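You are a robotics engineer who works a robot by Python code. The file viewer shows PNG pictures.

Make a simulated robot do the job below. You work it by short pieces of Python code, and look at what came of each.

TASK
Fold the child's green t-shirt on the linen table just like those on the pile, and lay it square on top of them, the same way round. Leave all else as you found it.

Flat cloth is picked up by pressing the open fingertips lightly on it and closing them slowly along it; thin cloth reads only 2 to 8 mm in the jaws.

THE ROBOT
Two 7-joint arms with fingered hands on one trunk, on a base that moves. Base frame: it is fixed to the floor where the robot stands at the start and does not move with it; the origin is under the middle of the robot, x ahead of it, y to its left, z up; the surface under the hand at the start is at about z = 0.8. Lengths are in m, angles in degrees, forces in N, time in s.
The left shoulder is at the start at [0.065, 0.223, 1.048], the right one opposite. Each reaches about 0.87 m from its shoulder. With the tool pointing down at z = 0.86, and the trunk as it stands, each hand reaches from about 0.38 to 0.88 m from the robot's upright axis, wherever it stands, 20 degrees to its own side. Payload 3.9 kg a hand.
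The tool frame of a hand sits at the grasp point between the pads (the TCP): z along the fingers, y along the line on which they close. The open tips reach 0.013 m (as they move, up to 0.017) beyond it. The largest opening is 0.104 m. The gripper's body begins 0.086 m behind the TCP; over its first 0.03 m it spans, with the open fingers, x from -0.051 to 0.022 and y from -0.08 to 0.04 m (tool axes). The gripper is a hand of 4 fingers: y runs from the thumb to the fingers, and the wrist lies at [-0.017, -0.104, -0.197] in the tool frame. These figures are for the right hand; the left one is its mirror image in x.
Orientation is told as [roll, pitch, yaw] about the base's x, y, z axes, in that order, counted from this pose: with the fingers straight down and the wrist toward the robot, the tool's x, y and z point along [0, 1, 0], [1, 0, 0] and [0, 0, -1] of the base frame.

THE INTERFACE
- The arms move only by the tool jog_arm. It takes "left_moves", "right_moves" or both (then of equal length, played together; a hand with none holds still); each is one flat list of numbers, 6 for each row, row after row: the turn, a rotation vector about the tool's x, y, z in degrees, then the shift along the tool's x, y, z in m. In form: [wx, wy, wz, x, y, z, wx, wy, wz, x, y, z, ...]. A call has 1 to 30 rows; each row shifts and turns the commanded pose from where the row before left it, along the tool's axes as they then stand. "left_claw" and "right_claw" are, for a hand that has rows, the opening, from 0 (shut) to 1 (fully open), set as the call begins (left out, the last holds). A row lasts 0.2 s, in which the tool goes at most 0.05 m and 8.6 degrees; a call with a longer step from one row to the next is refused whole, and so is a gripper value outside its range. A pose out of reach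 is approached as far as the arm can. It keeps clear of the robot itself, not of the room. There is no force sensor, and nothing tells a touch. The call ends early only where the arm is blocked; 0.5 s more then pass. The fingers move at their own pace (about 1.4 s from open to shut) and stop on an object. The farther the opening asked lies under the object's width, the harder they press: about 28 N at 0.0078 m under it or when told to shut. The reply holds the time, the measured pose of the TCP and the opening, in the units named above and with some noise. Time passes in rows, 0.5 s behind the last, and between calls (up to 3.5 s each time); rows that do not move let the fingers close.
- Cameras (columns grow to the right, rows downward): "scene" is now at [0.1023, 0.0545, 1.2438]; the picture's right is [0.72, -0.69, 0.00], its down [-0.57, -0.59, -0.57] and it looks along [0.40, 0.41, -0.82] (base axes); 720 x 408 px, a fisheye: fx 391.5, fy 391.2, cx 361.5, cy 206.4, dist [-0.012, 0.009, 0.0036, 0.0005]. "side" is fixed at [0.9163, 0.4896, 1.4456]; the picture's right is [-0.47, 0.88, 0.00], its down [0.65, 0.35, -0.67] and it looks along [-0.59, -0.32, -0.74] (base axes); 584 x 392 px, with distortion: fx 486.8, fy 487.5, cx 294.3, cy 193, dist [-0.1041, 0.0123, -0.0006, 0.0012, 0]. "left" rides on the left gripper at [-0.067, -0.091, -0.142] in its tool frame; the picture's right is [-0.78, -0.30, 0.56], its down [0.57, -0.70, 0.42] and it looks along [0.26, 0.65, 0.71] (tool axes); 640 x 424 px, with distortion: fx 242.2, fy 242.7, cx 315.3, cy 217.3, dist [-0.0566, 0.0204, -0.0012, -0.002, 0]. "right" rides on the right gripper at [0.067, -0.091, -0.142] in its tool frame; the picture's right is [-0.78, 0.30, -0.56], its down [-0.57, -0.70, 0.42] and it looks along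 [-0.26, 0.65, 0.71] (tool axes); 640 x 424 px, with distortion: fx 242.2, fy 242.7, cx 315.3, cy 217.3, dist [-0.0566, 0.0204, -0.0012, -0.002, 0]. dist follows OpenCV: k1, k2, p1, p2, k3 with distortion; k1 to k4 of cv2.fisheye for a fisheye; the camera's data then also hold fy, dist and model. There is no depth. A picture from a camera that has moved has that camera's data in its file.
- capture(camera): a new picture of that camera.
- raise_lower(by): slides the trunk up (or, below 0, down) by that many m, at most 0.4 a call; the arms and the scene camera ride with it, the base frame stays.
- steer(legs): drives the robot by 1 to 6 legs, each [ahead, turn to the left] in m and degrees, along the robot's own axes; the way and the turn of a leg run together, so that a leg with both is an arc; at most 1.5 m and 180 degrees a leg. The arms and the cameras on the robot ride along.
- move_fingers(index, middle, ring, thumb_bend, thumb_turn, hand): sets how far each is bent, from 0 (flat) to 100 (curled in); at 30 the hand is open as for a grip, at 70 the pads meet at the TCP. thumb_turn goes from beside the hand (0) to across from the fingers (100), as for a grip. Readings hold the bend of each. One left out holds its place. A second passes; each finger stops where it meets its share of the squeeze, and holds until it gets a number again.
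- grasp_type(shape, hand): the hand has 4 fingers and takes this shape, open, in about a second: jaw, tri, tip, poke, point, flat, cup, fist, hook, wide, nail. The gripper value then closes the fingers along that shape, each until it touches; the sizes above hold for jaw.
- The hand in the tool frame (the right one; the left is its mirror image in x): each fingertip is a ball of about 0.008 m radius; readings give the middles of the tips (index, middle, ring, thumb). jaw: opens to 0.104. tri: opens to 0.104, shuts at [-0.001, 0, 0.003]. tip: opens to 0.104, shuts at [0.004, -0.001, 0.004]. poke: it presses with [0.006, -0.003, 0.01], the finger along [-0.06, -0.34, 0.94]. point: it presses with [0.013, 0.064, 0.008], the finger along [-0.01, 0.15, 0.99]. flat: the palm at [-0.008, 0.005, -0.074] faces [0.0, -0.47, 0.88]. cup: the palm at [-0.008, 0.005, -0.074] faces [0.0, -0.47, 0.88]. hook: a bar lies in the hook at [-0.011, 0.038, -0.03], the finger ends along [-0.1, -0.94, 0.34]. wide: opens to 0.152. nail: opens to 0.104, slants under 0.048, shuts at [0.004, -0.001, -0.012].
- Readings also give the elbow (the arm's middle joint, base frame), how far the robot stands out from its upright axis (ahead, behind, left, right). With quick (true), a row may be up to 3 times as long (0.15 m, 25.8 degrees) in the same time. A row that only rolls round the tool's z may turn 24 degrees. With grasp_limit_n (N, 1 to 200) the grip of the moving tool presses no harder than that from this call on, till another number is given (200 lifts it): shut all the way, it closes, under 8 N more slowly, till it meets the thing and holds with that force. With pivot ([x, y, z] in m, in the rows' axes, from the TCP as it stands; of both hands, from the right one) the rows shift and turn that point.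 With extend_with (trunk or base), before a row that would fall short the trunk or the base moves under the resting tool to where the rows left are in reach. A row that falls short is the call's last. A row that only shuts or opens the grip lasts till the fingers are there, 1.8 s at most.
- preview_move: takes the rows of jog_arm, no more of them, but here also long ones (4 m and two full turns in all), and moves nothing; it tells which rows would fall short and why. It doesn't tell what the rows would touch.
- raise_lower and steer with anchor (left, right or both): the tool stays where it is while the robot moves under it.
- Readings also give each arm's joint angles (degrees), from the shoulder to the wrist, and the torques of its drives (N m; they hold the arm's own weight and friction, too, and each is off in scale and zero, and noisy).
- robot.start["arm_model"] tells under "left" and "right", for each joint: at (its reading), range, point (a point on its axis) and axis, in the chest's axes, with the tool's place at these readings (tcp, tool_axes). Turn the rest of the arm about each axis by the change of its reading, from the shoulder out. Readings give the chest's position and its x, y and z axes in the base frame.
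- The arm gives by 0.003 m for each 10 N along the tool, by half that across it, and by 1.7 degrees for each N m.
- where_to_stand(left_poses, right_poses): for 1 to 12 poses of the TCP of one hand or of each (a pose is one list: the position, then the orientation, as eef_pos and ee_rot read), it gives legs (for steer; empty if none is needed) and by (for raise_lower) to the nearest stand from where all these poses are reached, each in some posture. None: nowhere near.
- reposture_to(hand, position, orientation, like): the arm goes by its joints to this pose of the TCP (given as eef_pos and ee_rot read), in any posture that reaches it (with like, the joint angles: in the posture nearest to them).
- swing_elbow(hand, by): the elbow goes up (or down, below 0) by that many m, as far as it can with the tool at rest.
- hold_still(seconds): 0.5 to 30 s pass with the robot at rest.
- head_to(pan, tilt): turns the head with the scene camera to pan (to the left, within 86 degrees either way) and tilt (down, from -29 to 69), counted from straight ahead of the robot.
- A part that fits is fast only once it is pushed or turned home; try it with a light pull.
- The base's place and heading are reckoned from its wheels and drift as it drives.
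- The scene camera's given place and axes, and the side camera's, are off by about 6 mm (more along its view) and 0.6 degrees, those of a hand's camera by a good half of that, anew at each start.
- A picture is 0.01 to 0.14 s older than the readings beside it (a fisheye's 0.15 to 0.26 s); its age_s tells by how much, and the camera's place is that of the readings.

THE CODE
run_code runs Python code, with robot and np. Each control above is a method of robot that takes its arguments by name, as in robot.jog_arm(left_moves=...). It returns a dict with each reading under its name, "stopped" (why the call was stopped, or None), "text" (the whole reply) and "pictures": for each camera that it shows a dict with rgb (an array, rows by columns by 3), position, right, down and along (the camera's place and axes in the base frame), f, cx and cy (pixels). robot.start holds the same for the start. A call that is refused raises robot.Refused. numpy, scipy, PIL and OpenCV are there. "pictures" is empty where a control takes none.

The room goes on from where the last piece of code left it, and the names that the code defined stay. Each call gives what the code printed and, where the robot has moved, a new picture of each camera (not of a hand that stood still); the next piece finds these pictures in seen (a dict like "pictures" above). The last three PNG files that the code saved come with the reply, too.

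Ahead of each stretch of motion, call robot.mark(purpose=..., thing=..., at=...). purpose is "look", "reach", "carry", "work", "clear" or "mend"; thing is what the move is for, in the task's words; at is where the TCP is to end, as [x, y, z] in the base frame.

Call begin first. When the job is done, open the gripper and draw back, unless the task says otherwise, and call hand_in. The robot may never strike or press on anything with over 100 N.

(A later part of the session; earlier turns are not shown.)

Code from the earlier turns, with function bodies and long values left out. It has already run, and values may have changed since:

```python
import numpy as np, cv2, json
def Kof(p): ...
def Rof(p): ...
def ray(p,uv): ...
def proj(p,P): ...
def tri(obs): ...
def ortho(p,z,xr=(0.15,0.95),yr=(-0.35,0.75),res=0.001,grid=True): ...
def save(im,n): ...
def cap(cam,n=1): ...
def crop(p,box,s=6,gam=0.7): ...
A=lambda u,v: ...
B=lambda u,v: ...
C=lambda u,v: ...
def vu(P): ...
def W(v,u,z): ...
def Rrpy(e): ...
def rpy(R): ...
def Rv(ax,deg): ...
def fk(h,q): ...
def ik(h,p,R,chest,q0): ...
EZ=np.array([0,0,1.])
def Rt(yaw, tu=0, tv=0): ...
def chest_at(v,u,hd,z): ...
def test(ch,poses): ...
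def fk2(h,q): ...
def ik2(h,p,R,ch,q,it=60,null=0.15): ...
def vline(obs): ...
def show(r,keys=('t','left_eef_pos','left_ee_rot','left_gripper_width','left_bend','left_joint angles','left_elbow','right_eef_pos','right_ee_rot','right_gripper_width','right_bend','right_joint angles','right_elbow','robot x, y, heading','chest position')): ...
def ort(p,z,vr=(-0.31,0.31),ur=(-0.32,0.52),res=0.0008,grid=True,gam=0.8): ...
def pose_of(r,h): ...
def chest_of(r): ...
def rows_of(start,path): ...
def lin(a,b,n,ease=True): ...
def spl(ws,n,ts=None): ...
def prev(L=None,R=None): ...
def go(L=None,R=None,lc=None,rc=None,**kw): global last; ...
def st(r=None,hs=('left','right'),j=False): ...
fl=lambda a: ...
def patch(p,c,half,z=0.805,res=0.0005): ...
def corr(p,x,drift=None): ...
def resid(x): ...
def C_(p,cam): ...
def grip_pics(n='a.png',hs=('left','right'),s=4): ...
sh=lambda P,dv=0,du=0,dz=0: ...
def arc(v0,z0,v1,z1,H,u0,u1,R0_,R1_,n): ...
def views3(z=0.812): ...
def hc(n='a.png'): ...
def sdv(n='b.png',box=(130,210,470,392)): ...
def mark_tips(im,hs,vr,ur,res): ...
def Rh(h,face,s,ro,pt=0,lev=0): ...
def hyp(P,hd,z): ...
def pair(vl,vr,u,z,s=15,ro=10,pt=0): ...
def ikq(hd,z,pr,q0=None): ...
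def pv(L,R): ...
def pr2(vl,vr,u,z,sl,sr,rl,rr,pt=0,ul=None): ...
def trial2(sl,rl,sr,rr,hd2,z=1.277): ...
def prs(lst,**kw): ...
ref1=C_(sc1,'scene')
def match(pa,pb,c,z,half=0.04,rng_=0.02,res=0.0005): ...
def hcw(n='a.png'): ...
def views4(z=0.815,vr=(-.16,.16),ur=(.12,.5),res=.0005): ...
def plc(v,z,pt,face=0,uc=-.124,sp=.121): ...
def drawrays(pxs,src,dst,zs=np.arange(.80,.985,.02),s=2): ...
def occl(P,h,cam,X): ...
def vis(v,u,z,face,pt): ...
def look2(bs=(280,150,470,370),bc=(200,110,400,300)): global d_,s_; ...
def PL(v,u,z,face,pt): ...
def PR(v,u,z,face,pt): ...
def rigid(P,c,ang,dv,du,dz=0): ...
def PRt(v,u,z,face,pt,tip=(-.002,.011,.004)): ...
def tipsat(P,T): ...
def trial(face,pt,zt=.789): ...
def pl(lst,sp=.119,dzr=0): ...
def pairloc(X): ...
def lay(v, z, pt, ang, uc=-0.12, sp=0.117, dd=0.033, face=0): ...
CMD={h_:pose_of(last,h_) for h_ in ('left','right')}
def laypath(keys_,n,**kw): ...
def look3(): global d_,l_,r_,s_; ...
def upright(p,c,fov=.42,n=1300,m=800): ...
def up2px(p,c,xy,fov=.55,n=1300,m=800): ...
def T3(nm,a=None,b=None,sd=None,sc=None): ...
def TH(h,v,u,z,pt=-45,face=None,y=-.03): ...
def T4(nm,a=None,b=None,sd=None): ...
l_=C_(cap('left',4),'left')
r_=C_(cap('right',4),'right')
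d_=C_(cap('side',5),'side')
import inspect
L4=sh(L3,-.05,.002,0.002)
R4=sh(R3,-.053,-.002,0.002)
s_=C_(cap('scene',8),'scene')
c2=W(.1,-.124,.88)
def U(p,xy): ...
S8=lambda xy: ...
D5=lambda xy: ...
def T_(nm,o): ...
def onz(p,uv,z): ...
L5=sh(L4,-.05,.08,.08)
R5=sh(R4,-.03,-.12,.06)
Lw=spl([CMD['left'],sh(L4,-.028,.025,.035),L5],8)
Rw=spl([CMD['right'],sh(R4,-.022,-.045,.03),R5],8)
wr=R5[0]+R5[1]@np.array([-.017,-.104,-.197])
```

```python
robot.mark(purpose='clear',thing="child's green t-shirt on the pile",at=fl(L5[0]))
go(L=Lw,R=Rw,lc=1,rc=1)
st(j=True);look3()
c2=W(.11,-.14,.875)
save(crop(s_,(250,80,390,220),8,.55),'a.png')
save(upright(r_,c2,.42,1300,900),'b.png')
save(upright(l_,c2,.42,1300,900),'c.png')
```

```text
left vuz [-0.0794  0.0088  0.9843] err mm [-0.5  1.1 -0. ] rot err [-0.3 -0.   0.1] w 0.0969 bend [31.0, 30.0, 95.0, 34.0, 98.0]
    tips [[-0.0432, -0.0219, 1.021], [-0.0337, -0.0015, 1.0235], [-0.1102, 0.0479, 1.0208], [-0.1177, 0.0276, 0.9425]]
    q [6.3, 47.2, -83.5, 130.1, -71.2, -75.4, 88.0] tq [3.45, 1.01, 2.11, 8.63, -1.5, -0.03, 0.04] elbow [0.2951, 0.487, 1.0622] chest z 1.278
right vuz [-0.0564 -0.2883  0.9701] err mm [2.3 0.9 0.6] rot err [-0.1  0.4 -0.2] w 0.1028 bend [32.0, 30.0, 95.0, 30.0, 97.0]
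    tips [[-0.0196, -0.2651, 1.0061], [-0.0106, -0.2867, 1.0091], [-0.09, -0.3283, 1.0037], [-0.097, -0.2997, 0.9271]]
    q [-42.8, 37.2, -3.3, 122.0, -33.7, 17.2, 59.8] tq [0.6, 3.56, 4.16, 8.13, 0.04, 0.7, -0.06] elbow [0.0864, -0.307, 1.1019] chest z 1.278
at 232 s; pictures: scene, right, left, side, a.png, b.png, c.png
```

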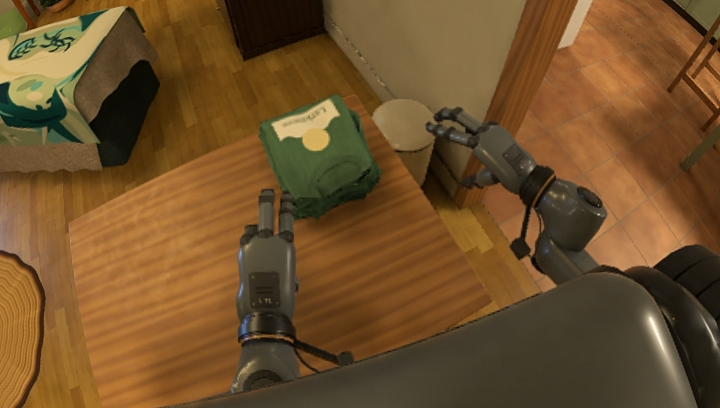

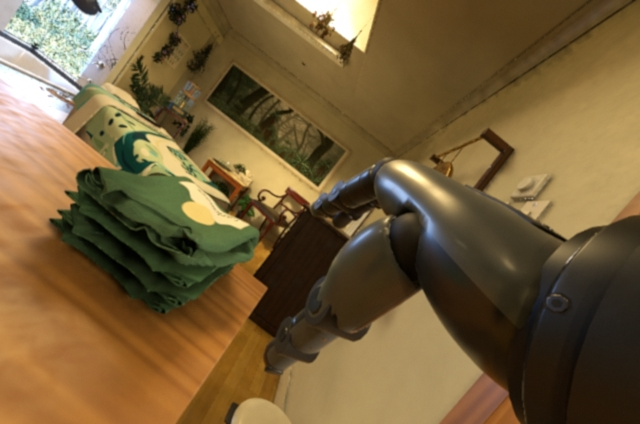

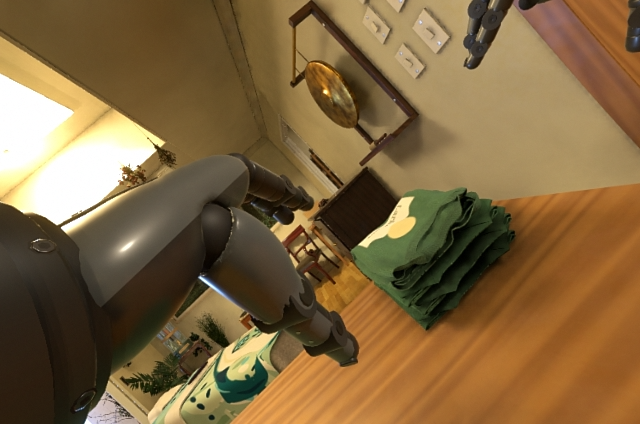

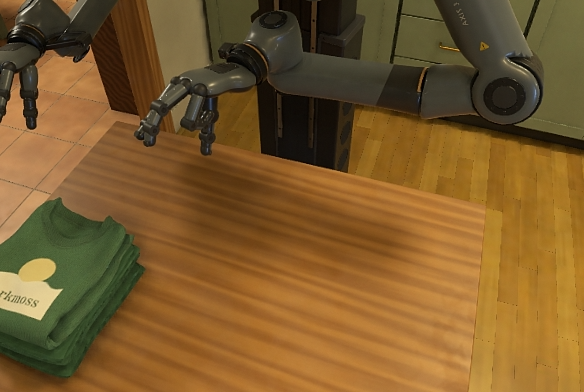

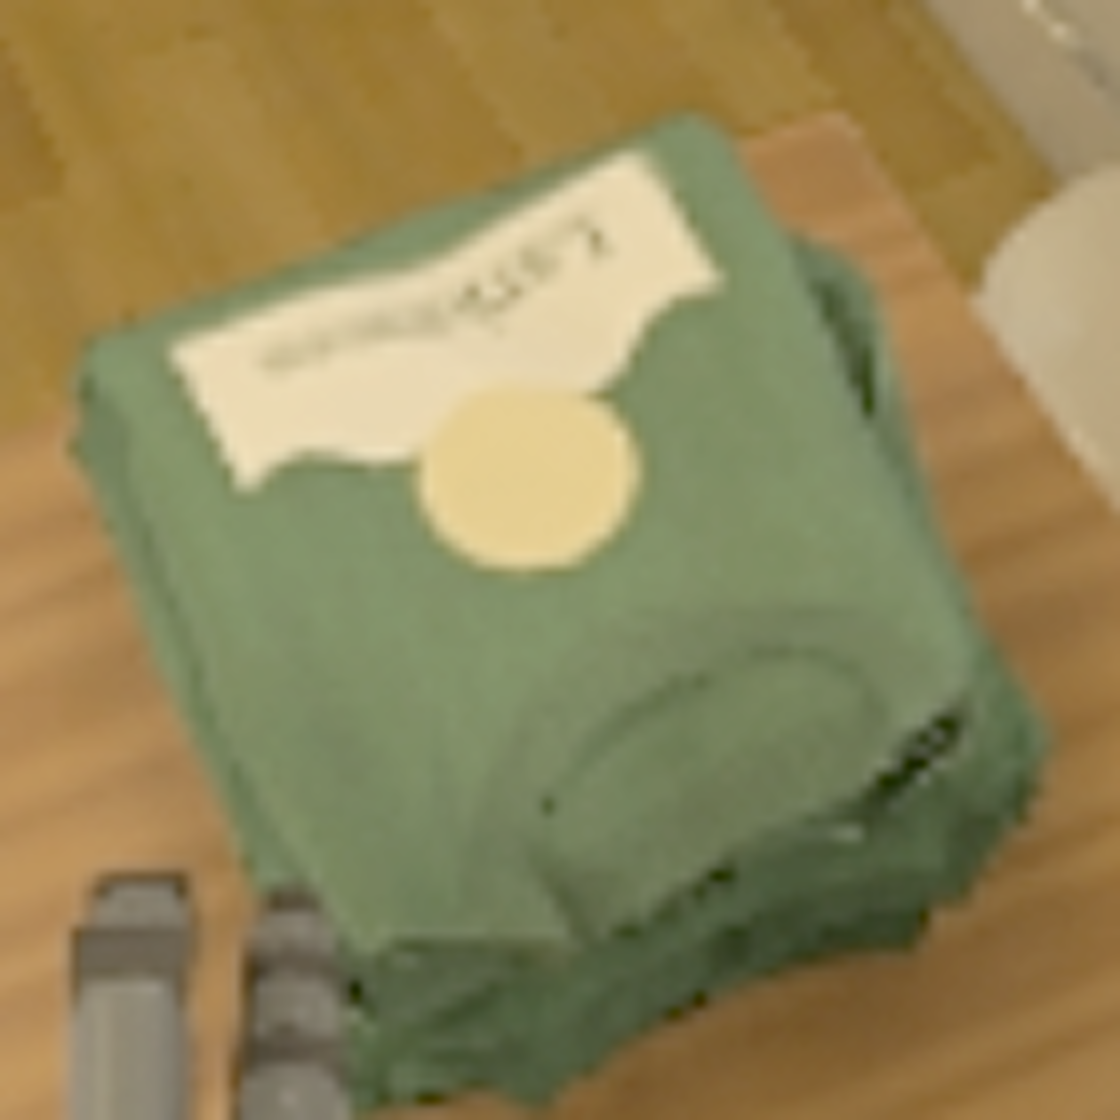

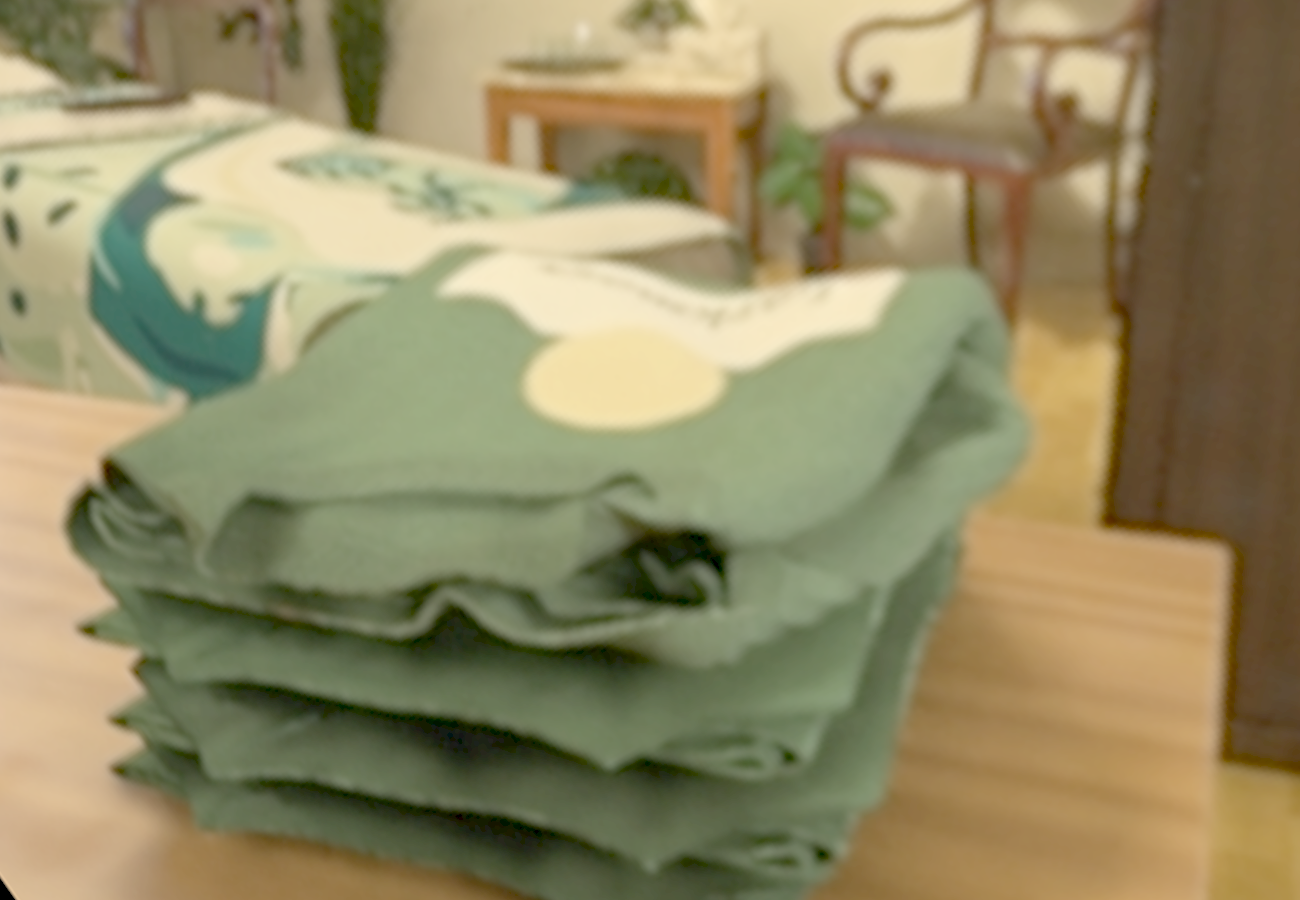

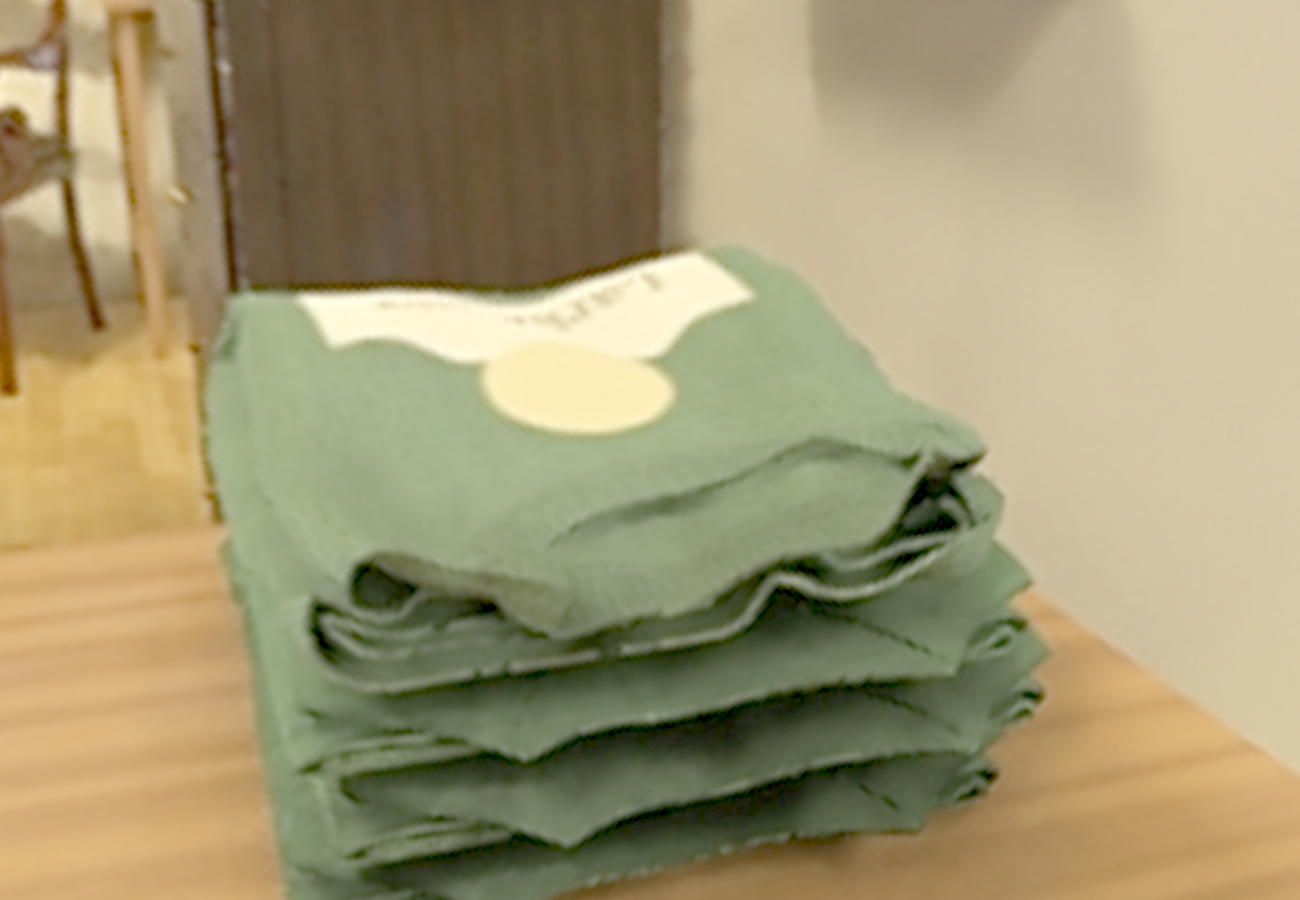

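```python
A=dict(vr=(-.05,.28),ur=(-.27,.02),res=.0006)
save(np.hstack([ort(ref1,.856,**A),ort(s_,.888,**A),ort(d_,.888,**A)]),'a.png')
save(np.hstack([robot.start['pictures']['side']['rgb'],d_['rgb']]),'b.png')
```

```text
at 232 s; pictures: a.png, b.png
```

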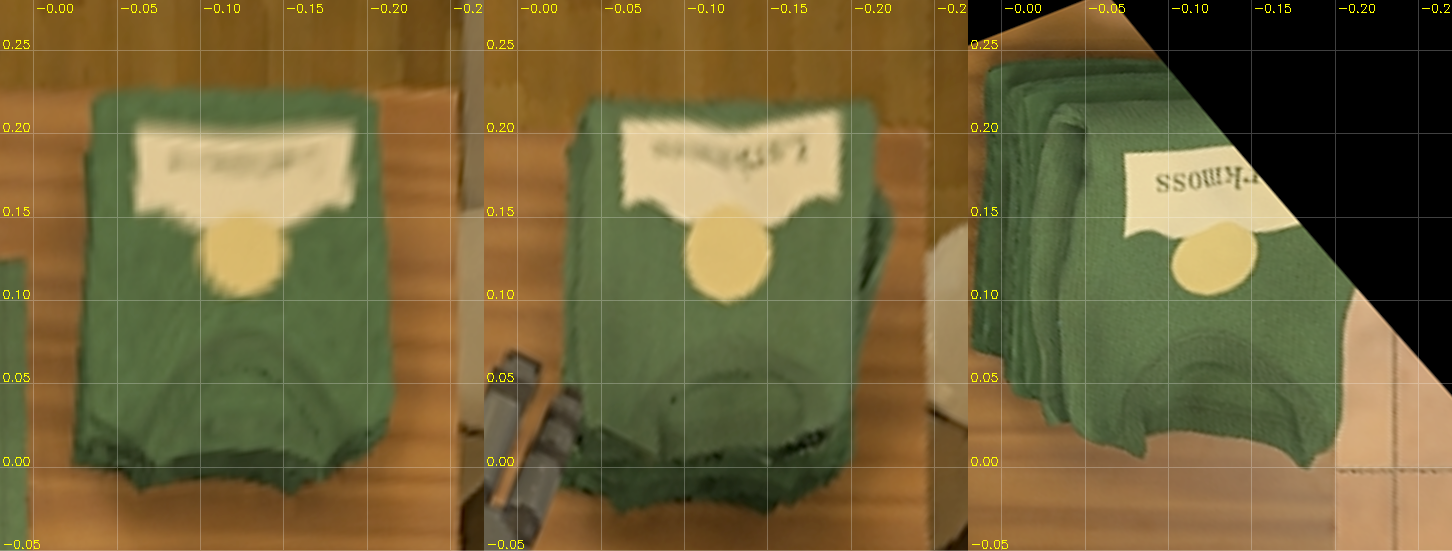

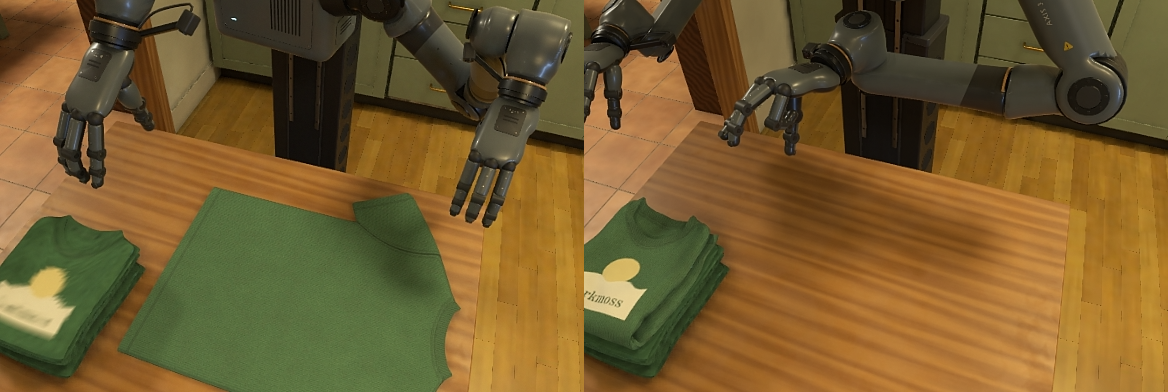

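Request:
hand_in()

```text
Handed in.
```

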